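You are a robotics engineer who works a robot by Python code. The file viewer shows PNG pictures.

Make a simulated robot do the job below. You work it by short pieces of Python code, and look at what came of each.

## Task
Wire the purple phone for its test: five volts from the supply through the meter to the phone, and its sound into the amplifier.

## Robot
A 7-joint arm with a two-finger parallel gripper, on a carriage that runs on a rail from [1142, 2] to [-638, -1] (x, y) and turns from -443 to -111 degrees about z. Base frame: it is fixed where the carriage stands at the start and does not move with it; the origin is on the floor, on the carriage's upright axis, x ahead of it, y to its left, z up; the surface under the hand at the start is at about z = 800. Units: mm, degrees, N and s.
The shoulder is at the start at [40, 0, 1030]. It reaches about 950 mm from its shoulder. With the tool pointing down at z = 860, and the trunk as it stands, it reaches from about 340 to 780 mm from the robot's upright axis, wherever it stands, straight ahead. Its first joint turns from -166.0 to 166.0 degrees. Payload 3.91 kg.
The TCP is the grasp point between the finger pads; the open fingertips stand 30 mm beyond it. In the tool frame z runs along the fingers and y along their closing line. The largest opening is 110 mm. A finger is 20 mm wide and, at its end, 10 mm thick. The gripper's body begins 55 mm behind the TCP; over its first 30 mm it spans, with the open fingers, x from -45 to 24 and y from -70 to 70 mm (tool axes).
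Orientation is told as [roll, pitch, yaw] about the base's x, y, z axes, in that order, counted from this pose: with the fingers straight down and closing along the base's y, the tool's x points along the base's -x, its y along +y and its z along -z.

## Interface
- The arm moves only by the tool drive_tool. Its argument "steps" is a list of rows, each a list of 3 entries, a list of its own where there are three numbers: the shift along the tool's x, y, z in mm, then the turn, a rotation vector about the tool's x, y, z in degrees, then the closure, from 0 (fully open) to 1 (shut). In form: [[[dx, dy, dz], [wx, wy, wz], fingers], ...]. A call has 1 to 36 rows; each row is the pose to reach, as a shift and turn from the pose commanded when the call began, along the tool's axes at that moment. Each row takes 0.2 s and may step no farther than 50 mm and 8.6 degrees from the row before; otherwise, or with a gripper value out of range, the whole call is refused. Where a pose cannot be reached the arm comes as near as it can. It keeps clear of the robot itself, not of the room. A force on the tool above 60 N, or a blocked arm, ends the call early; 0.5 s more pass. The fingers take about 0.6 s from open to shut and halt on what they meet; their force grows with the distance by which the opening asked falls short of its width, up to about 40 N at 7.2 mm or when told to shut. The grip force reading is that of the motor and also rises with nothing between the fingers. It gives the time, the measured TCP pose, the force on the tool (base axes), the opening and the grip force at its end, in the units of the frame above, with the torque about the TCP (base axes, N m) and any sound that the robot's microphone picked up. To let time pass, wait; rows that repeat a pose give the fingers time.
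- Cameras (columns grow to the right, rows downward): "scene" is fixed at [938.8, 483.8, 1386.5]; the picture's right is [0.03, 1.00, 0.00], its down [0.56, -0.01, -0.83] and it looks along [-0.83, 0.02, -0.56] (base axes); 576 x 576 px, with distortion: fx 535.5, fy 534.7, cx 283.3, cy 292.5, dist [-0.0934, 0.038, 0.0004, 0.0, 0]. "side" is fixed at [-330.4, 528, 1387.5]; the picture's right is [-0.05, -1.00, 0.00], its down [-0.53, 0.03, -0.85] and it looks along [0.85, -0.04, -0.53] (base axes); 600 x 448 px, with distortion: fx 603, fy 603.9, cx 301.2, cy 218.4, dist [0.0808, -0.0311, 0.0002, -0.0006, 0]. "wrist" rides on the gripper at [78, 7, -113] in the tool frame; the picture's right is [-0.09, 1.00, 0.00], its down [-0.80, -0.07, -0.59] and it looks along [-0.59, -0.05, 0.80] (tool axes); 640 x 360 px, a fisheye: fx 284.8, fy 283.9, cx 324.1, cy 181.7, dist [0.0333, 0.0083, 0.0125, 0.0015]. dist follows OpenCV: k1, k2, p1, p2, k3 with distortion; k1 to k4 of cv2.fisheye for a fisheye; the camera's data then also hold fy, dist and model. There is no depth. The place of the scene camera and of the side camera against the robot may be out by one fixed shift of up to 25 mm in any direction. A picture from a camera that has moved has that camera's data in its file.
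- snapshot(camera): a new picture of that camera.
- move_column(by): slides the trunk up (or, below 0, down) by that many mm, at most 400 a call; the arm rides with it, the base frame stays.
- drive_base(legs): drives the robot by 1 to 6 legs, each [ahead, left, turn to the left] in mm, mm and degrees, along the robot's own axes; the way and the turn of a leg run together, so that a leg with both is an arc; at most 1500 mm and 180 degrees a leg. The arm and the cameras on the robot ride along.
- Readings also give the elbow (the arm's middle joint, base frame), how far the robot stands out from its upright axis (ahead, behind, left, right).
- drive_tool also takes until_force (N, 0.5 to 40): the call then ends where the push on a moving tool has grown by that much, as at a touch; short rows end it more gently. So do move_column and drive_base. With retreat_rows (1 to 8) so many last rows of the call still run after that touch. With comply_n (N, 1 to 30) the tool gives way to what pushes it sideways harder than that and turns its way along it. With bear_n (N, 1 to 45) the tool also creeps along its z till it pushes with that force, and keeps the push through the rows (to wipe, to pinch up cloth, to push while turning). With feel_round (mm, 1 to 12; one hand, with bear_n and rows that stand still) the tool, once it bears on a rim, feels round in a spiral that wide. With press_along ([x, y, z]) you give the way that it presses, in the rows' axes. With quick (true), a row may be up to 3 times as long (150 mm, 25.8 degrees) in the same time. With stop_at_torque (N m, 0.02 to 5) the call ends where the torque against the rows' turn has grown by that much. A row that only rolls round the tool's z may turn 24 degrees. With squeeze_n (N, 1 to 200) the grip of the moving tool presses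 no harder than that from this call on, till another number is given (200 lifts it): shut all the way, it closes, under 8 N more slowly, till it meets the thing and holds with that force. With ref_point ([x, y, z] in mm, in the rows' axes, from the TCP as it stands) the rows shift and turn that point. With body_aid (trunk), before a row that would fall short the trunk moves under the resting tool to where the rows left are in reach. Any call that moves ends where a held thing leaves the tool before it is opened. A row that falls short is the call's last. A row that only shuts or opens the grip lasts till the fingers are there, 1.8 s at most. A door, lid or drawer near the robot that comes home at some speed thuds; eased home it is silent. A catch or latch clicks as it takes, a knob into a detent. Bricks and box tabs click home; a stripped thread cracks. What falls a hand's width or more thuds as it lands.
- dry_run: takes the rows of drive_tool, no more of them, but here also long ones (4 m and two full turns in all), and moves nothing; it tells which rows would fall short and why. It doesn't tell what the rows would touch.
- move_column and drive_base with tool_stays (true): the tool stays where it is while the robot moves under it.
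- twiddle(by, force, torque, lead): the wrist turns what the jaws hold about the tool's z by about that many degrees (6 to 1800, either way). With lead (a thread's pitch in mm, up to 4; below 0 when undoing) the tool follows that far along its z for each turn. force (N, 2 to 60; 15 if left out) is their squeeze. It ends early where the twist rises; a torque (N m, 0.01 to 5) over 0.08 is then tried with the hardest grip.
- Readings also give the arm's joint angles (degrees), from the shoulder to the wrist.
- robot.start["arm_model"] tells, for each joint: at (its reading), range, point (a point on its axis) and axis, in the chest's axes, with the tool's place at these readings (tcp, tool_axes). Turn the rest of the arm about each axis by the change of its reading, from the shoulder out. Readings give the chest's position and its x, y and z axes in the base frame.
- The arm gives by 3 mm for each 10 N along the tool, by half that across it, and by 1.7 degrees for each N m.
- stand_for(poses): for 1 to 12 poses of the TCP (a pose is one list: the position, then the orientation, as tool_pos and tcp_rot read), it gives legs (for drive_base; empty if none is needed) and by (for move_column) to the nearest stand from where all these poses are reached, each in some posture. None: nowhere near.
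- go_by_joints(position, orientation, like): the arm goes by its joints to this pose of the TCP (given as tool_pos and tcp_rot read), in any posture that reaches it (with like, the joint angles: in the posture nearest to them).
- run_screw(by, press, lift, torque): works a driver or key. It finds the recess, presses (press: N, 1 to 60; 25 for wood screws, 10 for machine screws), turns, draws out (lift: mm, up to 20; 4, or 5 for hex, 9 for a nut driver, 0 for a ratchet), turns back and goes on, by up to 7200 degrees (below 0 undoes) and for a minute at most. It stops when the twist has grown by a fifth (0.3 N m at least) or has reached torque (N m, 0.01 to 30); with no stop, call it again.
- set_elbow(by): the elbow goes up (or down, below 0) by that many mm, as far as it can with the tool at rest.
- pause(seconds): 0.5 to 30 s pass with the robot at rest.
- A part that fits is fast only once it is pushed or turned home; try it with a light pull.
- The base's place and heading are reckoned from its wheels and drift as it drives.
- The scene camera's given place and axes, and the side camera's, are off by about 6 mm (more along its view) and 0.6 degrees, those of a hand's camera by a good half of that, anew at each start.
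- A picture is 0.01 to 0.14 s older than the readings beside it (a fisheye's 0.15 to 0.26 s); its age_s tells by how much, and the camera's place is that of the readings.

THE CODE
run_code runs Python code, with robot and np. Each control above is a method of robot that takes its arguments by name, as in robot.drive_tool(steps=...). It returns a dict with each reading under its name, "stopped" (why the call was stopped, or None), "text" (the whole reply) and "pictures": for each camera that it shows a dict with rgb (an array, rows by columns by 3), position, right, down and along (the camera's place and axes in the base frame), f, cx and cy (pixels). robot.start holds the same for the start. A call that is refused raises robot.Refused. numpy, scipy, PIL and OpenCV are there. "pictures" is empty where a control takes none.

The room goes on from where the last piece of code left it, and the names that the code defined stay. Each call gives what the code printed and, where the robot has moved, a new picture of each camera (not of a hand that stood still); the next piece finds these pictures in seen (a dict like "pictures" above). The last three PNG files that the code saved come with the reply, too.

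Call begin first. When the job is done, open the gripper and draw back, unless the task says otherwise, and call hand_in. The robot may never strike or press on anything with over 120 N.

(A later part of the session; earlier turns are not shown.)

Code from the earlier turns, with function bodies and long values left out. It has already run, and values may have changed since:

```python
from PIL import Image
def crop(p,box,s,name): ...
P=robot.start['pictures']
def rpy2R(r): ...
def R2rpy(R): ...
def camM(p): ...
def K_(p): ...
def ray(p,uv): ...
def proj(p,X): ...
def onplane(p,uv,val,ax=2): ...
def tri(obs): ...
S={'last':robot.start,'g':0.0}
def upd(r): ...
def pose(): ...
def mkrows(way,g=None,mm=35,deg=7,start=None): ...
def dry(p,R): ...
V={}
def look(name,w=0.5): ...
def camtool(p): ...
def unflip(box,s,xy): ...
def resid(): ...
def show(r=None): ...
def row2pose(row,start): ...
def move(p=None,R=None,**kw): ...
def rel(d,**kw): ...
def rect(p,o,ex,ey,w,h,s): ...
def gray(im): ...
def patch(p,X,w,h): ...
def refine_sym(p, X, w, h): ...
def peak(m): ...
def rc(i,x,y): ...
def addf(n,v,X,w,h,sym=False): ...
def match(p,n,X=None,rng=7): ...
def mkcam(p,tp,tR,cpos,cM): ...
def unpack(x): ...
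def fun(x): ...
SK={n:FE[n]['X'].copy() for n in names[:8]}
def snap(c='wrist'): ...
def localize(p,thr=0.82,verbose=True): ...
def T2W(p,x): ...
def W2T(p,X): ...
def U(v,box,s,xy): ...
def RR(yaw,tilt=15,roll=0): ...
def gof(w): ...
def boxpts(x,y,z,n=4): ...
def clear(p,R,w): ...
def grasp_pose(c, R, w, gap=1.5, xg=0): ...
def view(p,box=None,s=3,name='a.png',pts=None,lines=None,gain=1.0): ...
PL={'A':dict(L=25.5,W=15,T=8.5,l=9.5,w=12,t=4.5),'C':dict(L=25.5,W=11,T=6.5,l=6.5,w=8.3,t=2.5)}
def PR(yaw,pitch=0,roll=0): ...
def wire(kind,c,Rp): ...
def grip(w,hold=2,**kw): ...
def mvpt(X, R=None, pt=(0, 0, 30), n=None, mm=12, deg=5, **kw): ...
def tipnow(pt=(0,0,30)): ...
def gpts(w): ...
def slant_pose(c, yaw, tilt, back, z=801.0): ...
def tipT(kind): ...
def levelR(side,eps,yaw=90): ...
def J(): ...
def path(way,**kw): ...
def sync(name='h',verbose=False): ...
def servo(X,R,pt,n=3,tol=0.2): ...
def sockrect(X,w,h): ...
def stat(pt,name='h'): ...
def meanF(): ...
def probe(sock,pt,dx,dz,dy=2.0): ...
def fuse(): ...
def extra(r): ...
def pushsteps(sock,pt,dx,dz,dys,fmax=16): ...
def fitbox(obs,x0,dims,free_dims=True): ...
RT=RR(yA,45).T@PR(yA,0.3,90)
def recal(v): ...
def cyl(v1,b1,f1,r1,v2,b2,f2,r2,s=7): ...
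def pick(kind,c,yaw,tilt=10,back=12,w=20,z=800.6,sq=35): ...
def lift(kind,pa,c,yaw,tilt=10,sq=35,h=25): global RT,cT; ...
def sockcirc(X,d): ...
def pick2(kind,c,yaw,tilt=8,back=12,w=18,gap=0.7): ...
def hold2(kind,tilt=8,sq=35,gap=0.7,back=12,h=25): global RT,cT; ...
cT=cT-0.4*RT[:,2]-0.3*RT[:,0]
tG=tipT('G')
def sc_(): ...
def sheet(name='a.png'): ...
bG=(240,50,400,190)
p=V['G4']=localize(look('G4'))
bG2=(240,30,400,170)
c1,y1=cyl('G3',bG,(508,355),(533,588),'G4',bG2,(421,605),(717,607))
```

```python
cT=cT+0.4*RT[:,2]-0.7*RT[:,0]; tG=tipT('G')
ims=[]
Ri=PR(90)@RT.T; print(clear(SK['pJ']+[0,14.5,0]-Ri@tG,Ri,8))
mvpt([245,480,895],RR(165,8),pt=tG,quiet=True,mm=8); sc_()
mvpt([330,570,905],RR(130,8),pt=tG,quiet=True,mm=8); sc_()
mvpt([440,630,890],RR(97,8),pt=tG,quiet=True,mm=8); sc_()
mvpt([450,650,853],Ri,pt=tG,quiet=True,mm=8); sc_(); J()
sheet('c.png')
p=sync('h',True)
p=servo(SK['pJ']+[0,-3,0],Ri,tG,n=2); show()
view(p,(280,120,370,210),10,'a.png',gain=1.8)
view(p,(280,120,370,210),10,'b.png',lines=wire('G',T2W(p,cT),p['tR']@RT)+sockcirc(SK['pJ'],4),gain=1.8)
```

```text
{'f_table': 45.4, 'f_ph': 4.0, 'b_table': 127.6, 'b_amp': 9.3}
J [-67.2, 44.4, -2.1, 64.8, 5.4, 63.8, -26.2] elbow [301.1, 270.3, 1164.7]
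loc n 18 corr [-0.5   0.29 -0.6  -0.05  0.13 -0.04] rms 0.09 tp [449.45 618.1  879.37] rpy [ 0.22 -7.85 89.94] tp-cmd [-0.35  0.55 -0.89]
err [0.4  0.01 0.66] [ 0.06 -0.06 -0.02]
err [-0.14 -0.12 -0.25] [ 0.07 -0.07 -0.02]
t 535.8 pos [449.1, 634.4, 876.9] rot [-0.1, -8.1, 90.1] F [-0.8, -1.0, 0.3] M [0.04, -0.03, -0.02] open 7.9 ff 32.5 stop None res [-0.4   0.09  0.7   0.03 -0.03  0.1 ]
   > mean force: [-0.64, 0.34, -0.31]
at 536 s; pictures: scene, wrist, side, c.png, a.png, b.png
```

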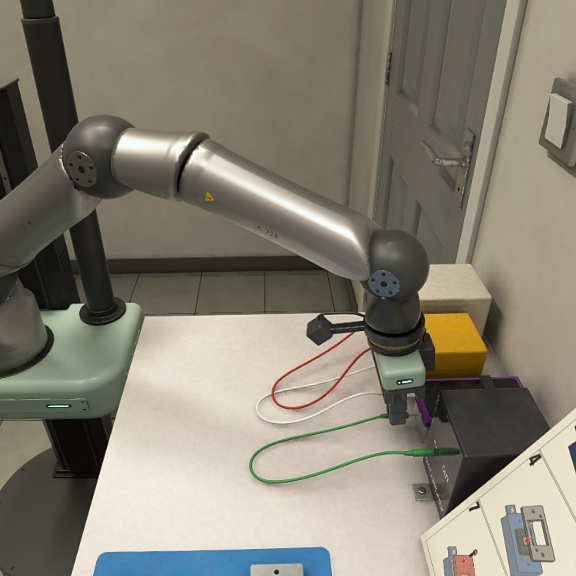

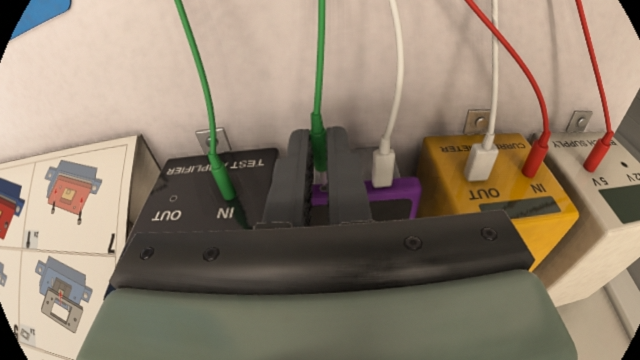

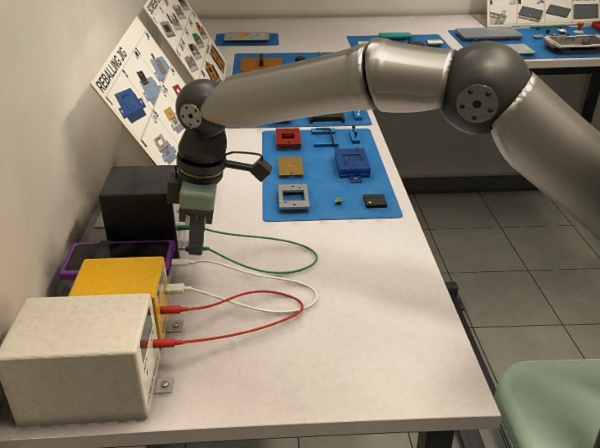

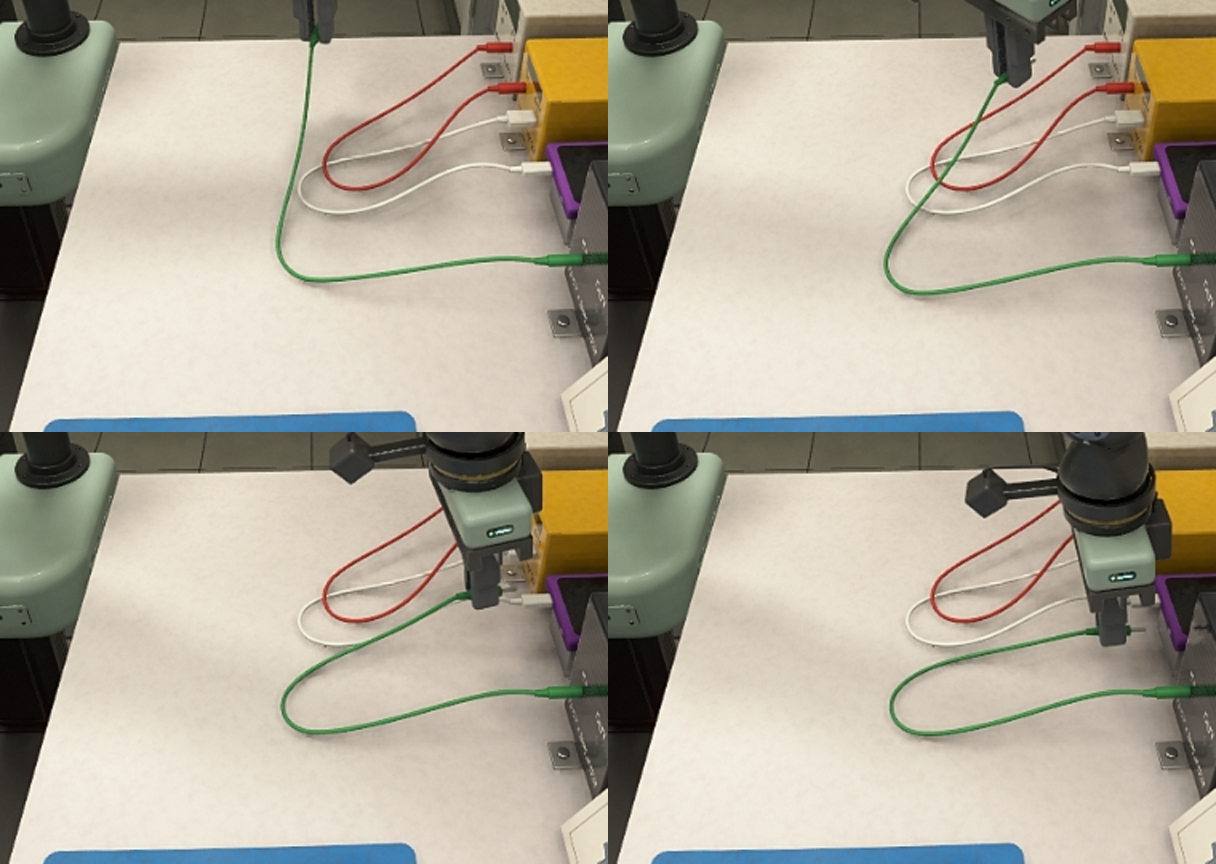

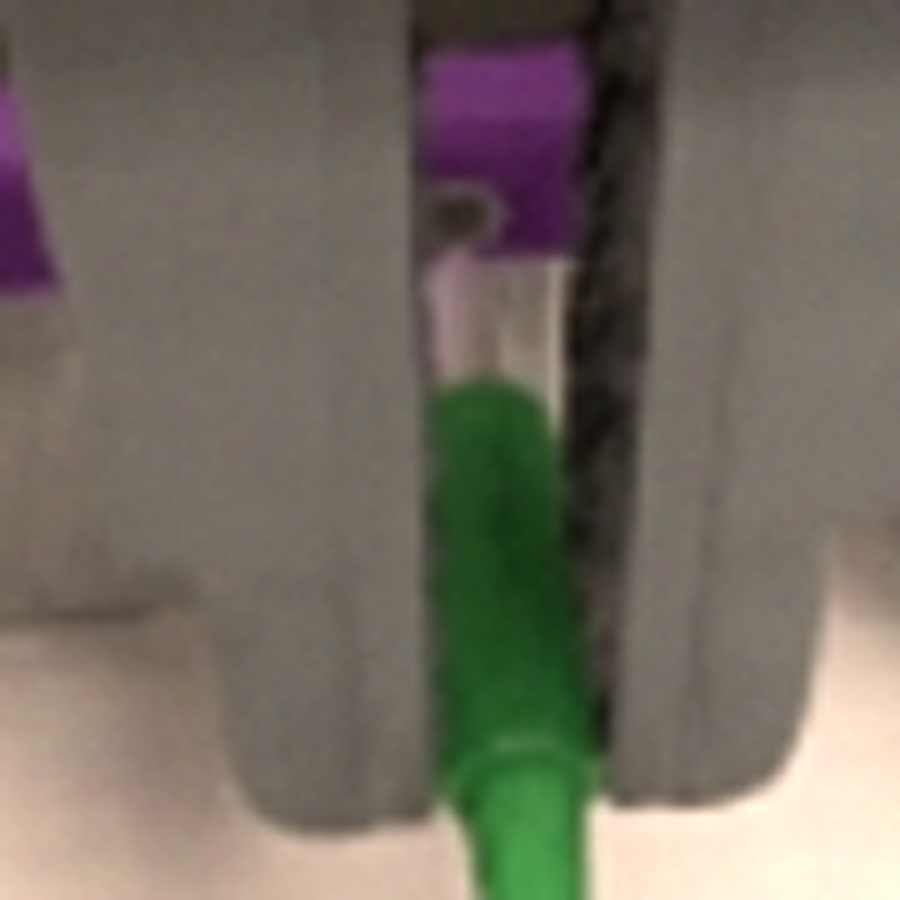

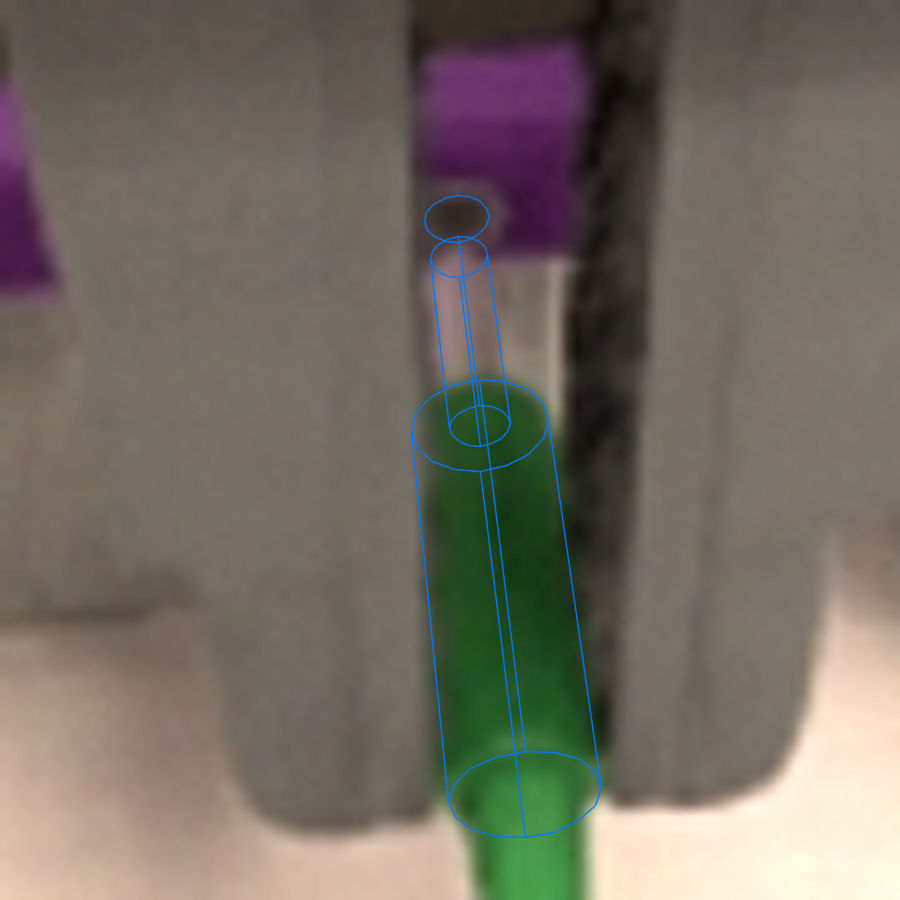

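```python
S['nofilt']=True
p=pushsteps(SK['pJ'],tG,0,0,[-1,1,2.5,4,5.5,7,8.5,10,11.5,13,14.5,16,17,18,19,20,21],fmax=16)
view(p,(280,120,370,210),10,'a.png',gain=2)
crop(snap('side'),(150,210,230,280),12,'c.png')
```

```text
-1 tip [-0.08 -1.06 -0.1 ] read [ 0.62 -1.01  0.87] F [0.07 0.12 0.18] open 7.9 [] []
1 tip [-0.03  0.92 -0.26] read [-0.68 -0.71 -0.73] F [-0.08  0.19 -0.21] open 7.9 [] []
2.5 tip [ 0.08  2.55 -0.1 ] read [0.42 1.99 0.27] F [-0.03  0.01 -0.14] open 7.9 [] []
4 tip [ 0.07  3.6  -0.11] read [0.12 3.54 0.21] F [-0.08 -1.43 -0.17] open 7.9 [] []
5.5 tip [ 0.08  4.26 -0.1 ] read [-0.12  3.4   0.46] F [-0.54 -2.8  -0.21] open 7.9 [] []
7 tip [ 0.07  5.39 -0.1 ] read [-0.02  5.05 -0.  ] F [-0.5  -4.56 -0.09] open 7.9 [] []
8.5 tip [ 0.05  7.41 -0.07] read [-0.86  7.04  0.81] F [-0.5  -2.97 -0.6 ] open 7.9 [] []
10 tip [ 0.08  8.44 -0.11] read [ 1.28  8.7  -0.16] F [-0.5  -5.19 -0.46] open 7.9 [] []
11.5 tip [ 0.1   9.05 -0.1 ] read [0.08 7.8  0.64] F [-1.06 -7.17 -0.04] open 7.9 [] []
13 tip [ 0.1   9.94 -0.11] read [ 0.52  9.1  -0.07] F [-1.56 -9.26  0.02] open 7.9 [] []
14.5 tip [ 0.08 10.7  -0.1 ] read [-0.08 10.45 -0.33] F [ -1.79 -11.99   0.38] open 7.9 [] []
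16 tip [ 0.09 12.74 -0.11] read [-0.02 11.4   0.13] F [ 0.42 -9.29  0.35] open 7.9 [] []
17 tip [ 0.1  13.47 -0.1 ] read [ 0.92 13.2  -0.07] F [-1.07 -9.   -0.14] open 7.9 ['heard: snap'] []
18 tip [ 0.12 14.62 -0.1 ] read [-0.73 15.55  0.47] F [ -1.65 -11.24  -0.78] open 7.9 [] []
19 tip [ 0.11 14.63 -0.12] read [-0.68 15.56  0.36] F [ -2.55 -14.5    0.  ] open 7.9 [] []
20 tip [ 0.11 14.63 -0.13] read [-0.68 15.56  0.36] F [ -2.25 -14.59   0.2 ] open 7.9 [] []
21 tip [ 0.11 14.64 -0.15] read [-0.79 15.56  0.35] F [ -2.85 -17.13   0.47] open 7.9 [] []
at 555 s; pictures: scene, wrist, side, a.png, c.png
```

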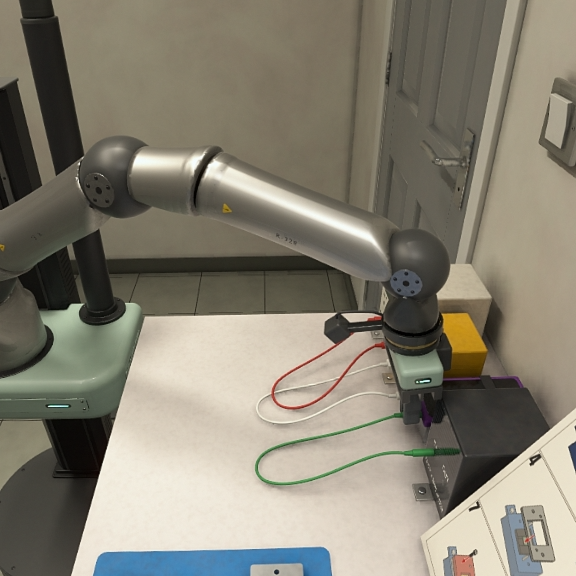

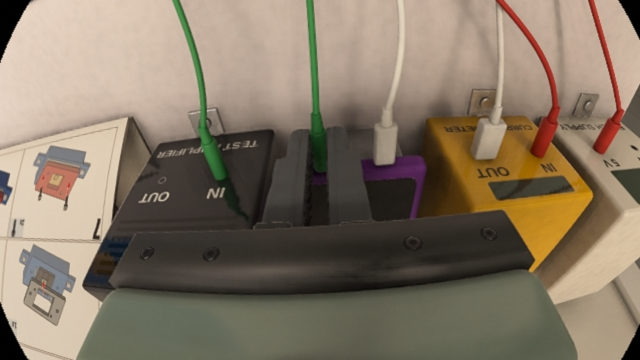

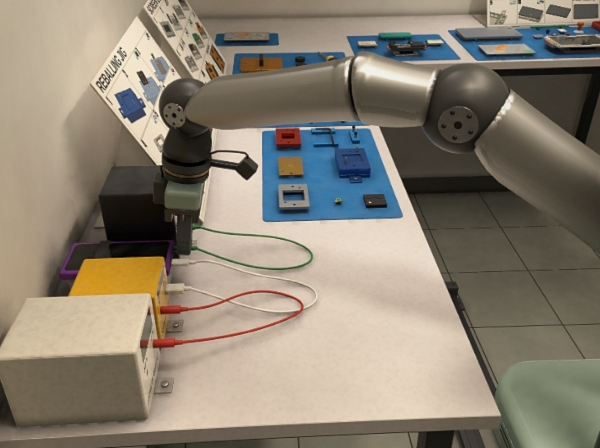

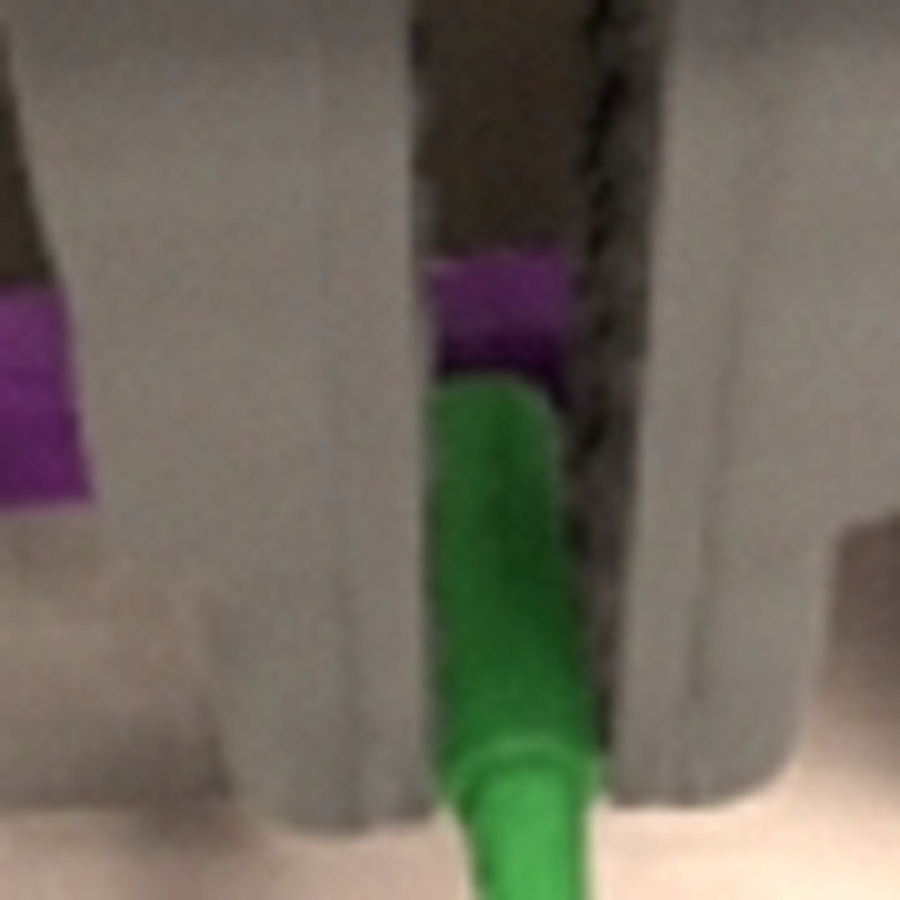

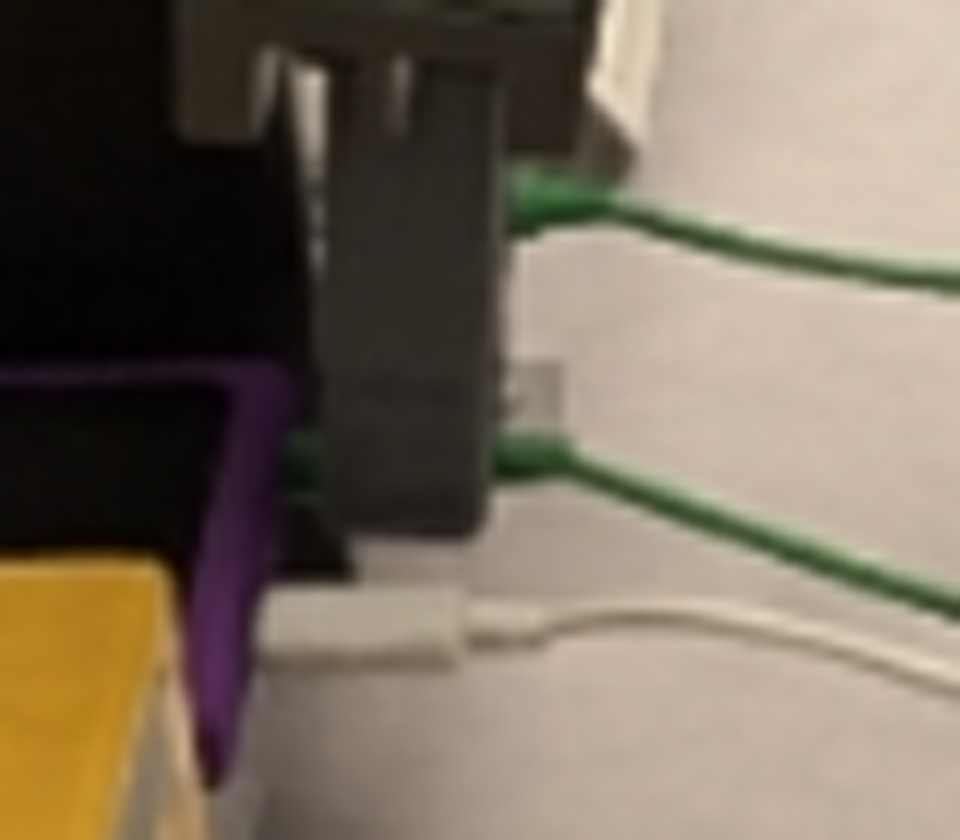

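```python
p=pushsteps(SK['pJ'],tG,0,-0.1,[17,14.5,13.3,12.6,16,14.6],fmax=30)
grip(16); S['nofilt']=False
rel([0,-6,55],mm=8,quiet=True)
mvpt([465,640,915],RR(90,0),g=gof(110),quiet=True,mm=15,hold=2); print(clear(*S['cmd'],110))
p=sync('F1',True)
def fin(kind,s): return wire(kind,SK[s]+[0,0.5-PL[kind]['L']/2,0],PR(90))[:12 if not PL[kind].get('round') else 36]
L=fin('R','s5')+fin('R','mI')+fin('A','mO')+fin('C','pU')+fin('G','pJ')+fin('G','aI')
view(p,(200,60,440,200),6,'a.png',lines=L,gain=1.4)
mvpt([300,640,915],quiet=True,mm=20); p=sync('F2',True)
view(p,(200,60,440,200),6,'b.png',lines=L,gain=1.4)
```

```text
17 tip [ 0.12 14.64 -0.11] read [-0.68 15.6   0.43] F [-1.04 -8.19 -0.46] open 7.9 [] []
14.5 tip [ 0.11 14.63 -0.07] read [-0.72 15.5   0.46] F [-0.18 -0.33 -0.22] open 7.9 [] []
13.3 tip [ 0.1  14.62 -0.05] read [-0.77 15.54  0.53] F [ 0.53  2.61 -0.53] open 7.9 [] []
12.6 tip [ 0.08 14.59 -0.03] read [-0.71 15.53  0.54] F [ 1.19  6.03 -0.61] open 7.9 [] []
16 tip [ 0.09 14.59 -0.07] read [-0.66 15.55  0.5 ] F [-0.81 -5.16  0.27] open 7.9 [] []
14.6 tip [ 0.1  14.59 -0.07] read [-0.78 15.5   0.46] F [ 0.09 -0.08  0.05] open 7.9 [] []
t 564.2 pos [448.9, 653.0, 876.9] rot [0.0, -7.9, 90.0] F [0.3, -0.2, 0.3] M [0.01, -0.01, 0.01] open 15.5 ff 0.1 stop None res [-0.74  0.98  0.55 -0.17  0.07  0.02]
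   > mean force: [-0.16, 0.15, -0.02]
{'f_table': 115.1, 'f_amp': 20.0, 'b_table': 200.1, 'b_poster': 73.1}
loc n 9 corr [ 0.04  0.11  0.36  0.04  0.12 -0.05] rms 0.07 tp [464.62 640.17 945.6 ] rpy [ 0.17  0.06 90.  ] tp-cmd [-0.26  0.17  0.51]
loc n 9 corr [ 0.88  0.58 -0.12 -0.05  0.05 -0.01] rms 0.11 tp [301.06 640.56 944.68] rpy [ 0.18  0.17 90.04] tp-cmd [ 0.94  0.42 -0.33]
at 570 s; pictures: scene, wrist, side, a.png, b.png
```

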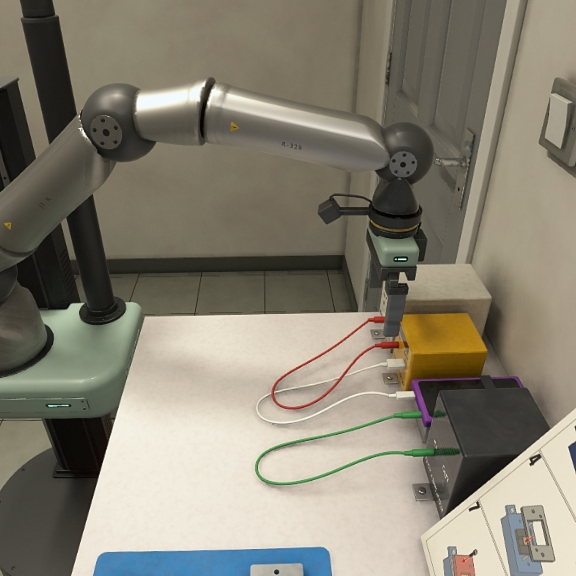

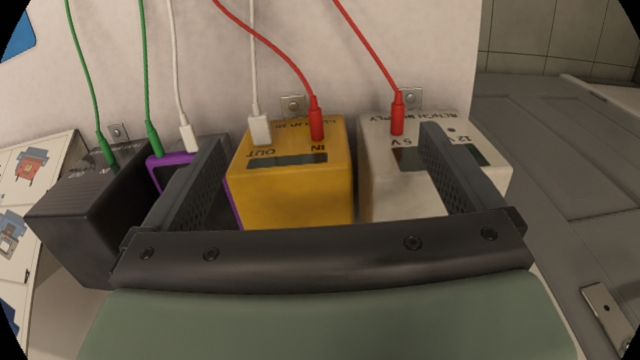

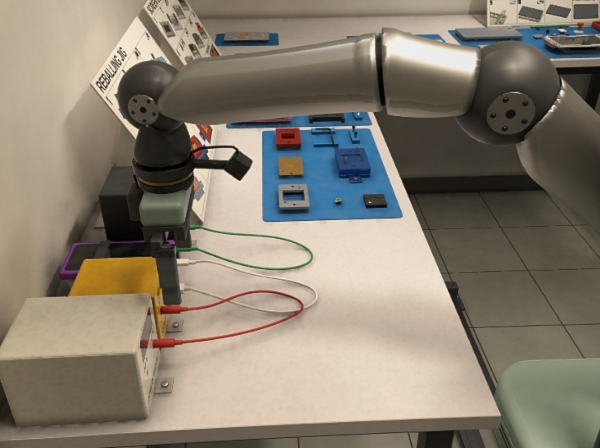

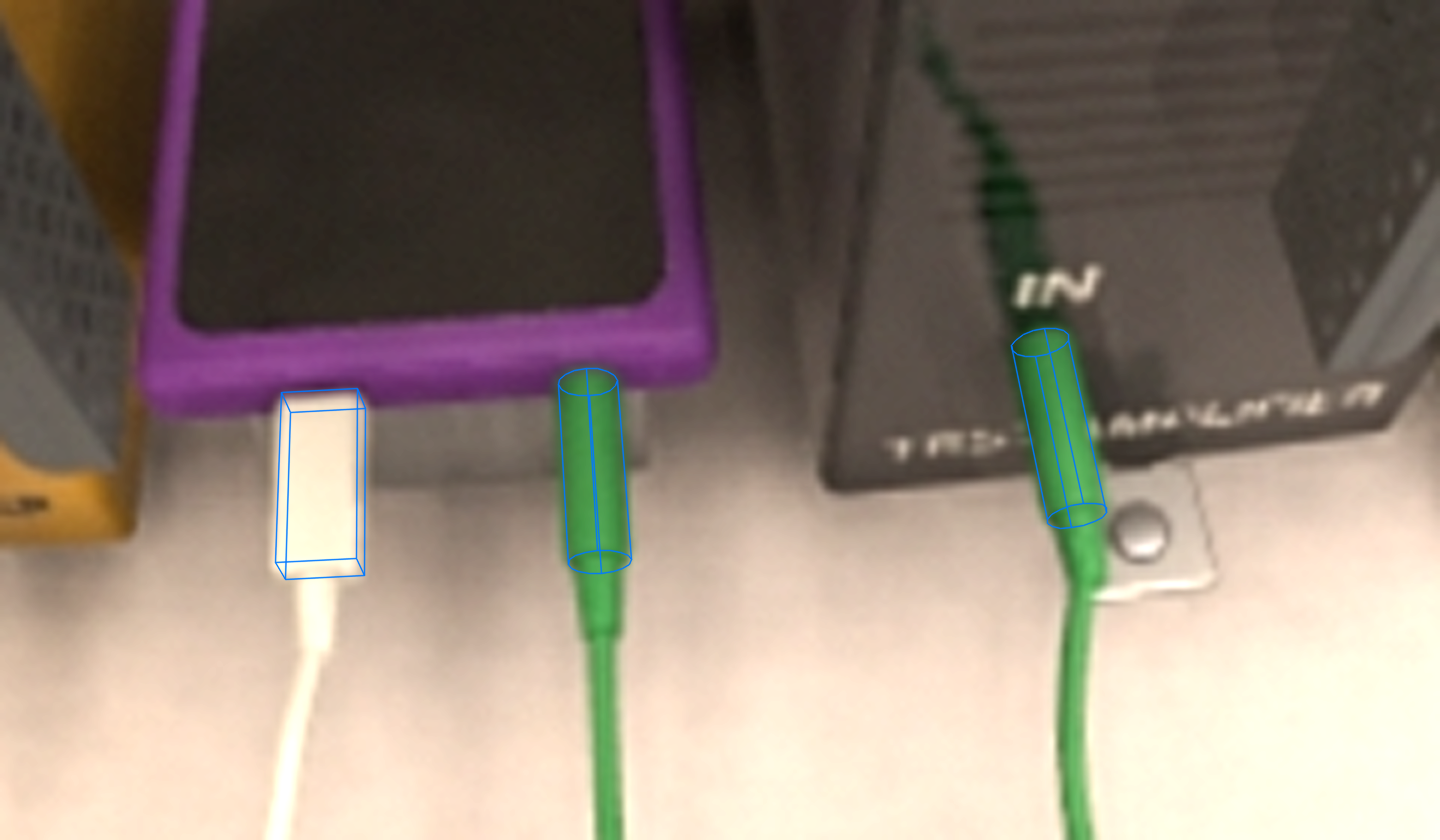

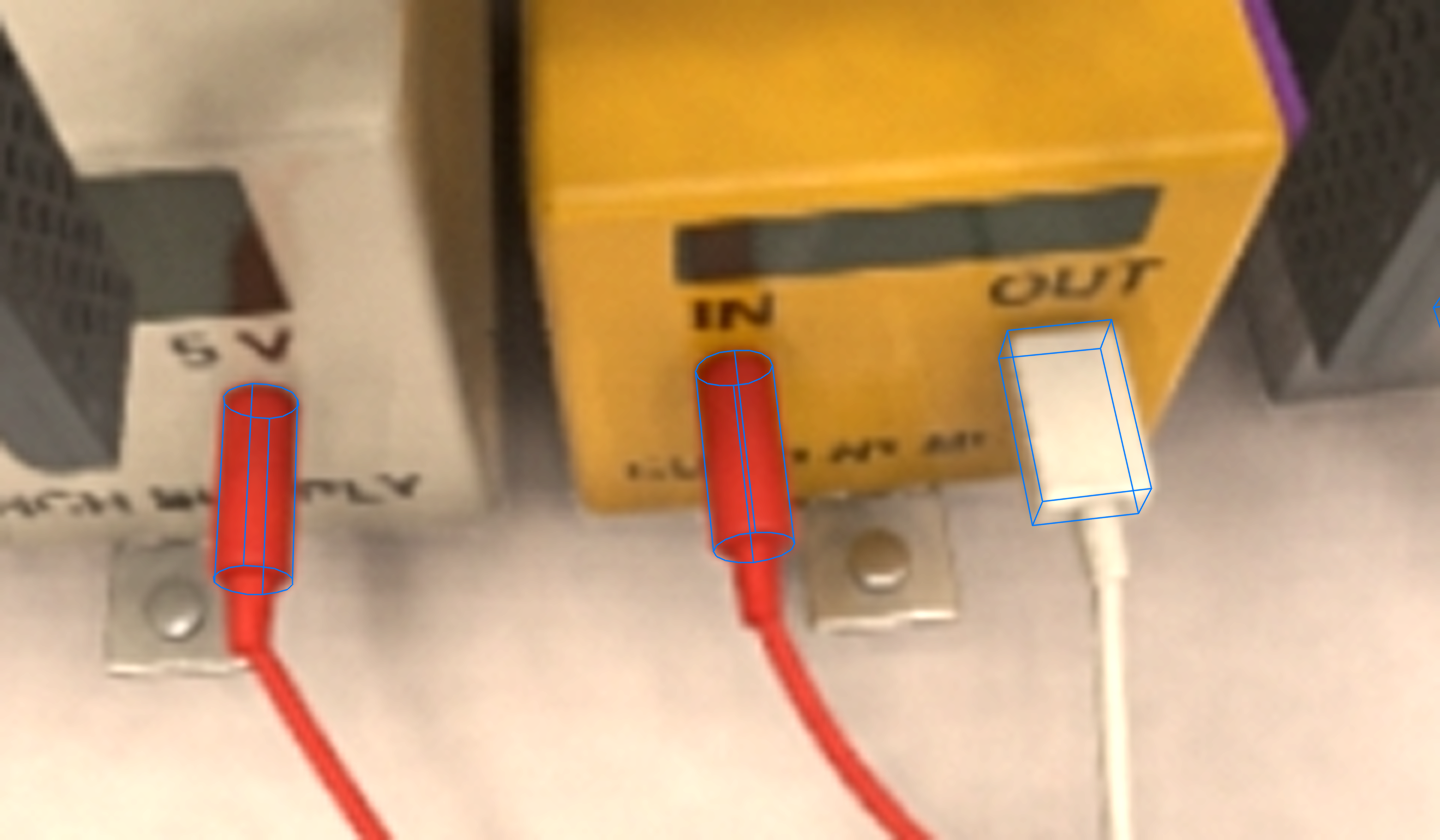

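```python
move([340,520,1020],RR(90,10),quiet=True,mm=25)
move([360,420,1100],RR(90,15),quiet=True,mm=25)
upd(robot.pause(seconds=3)); show()
a=snap('side')['rgb']; b=P['side']['rgb']
Image.fromarray(np.hstack([b,a])).save('a.png')
crop(snap('scene'),(230,250,576,540),3,'b.png')
```

```text
t 576.4 pos [359.1, 419.9, 1099.1] rot [0.2, -14.8, 90.0] F [0.0, 1.0, 0.5] M [-0.01, 0.02, 0.01] open 109.7 ff 0.0 stop None res [-0.8  -0.04 -0.82 -0.19  0.17  0.04]
   > mean force: [0.17, -0.13, 0.11]
at 576 s; pictures: scene, wrist, side, a.png, b.png
```

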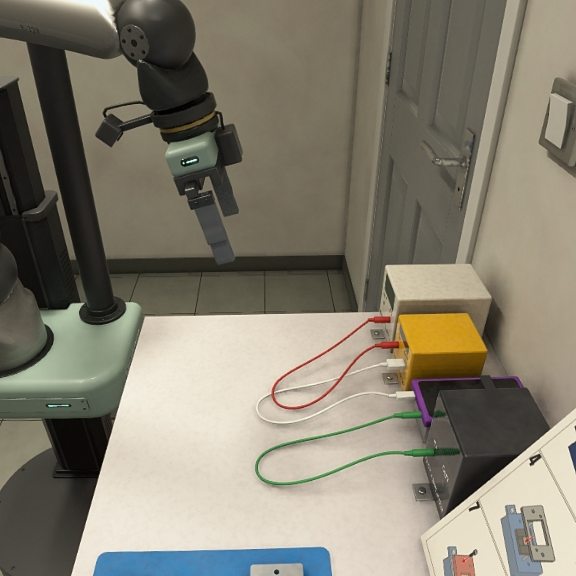

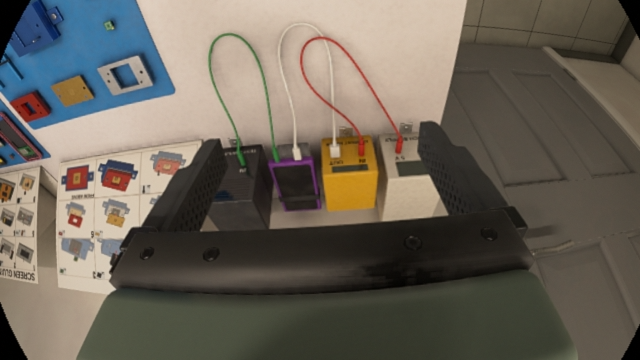

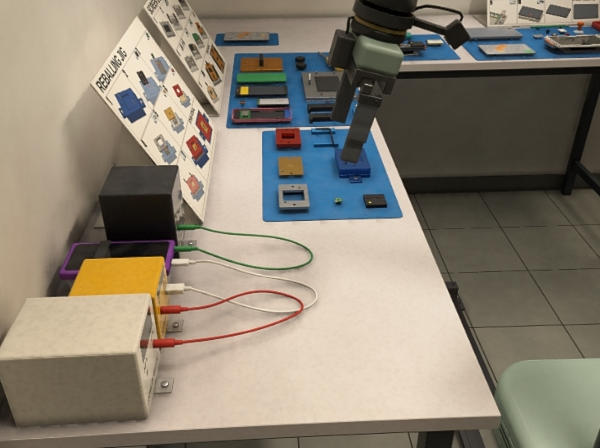

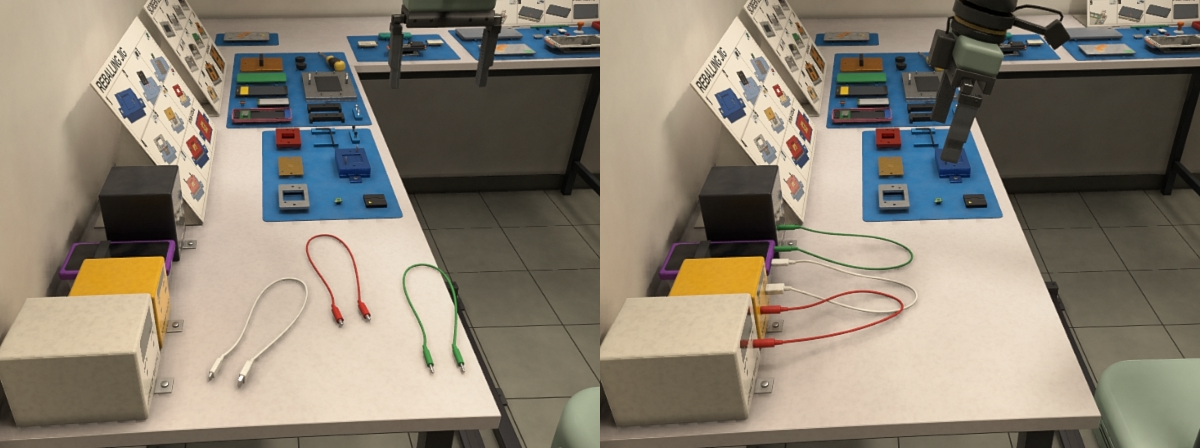

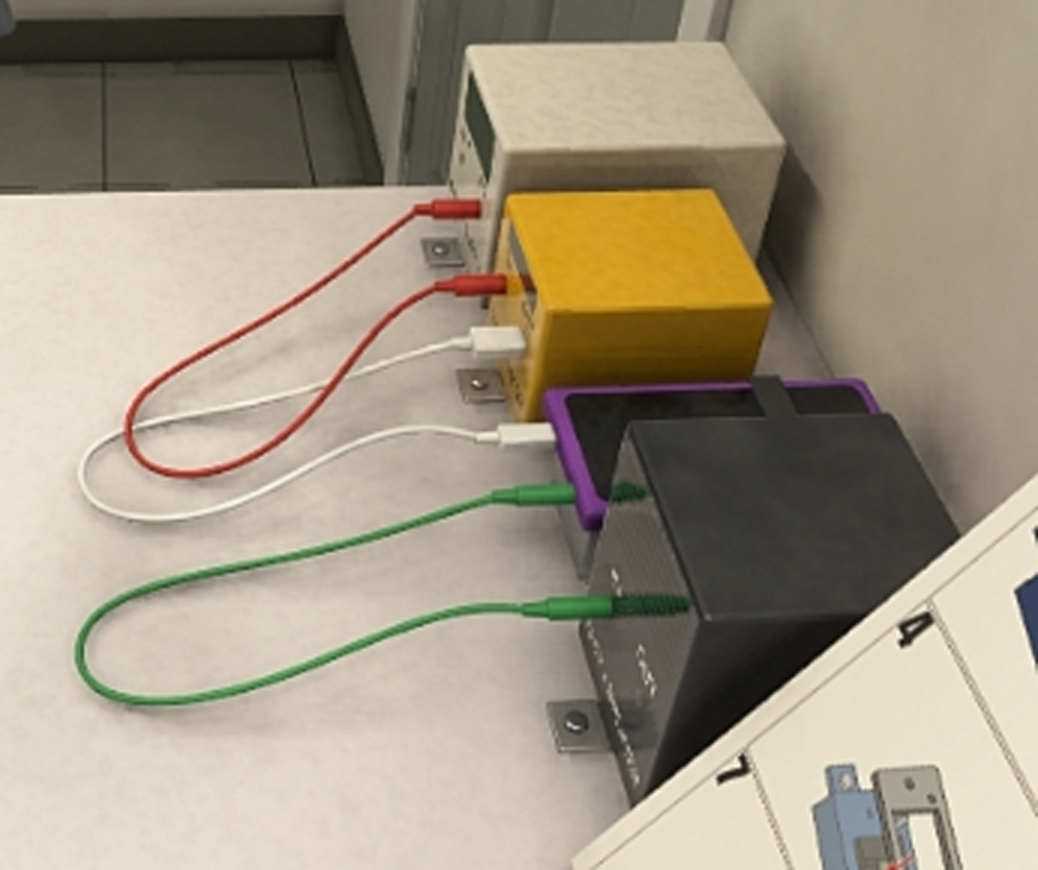

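Request:
hand_in()

```text
Handed in.
```

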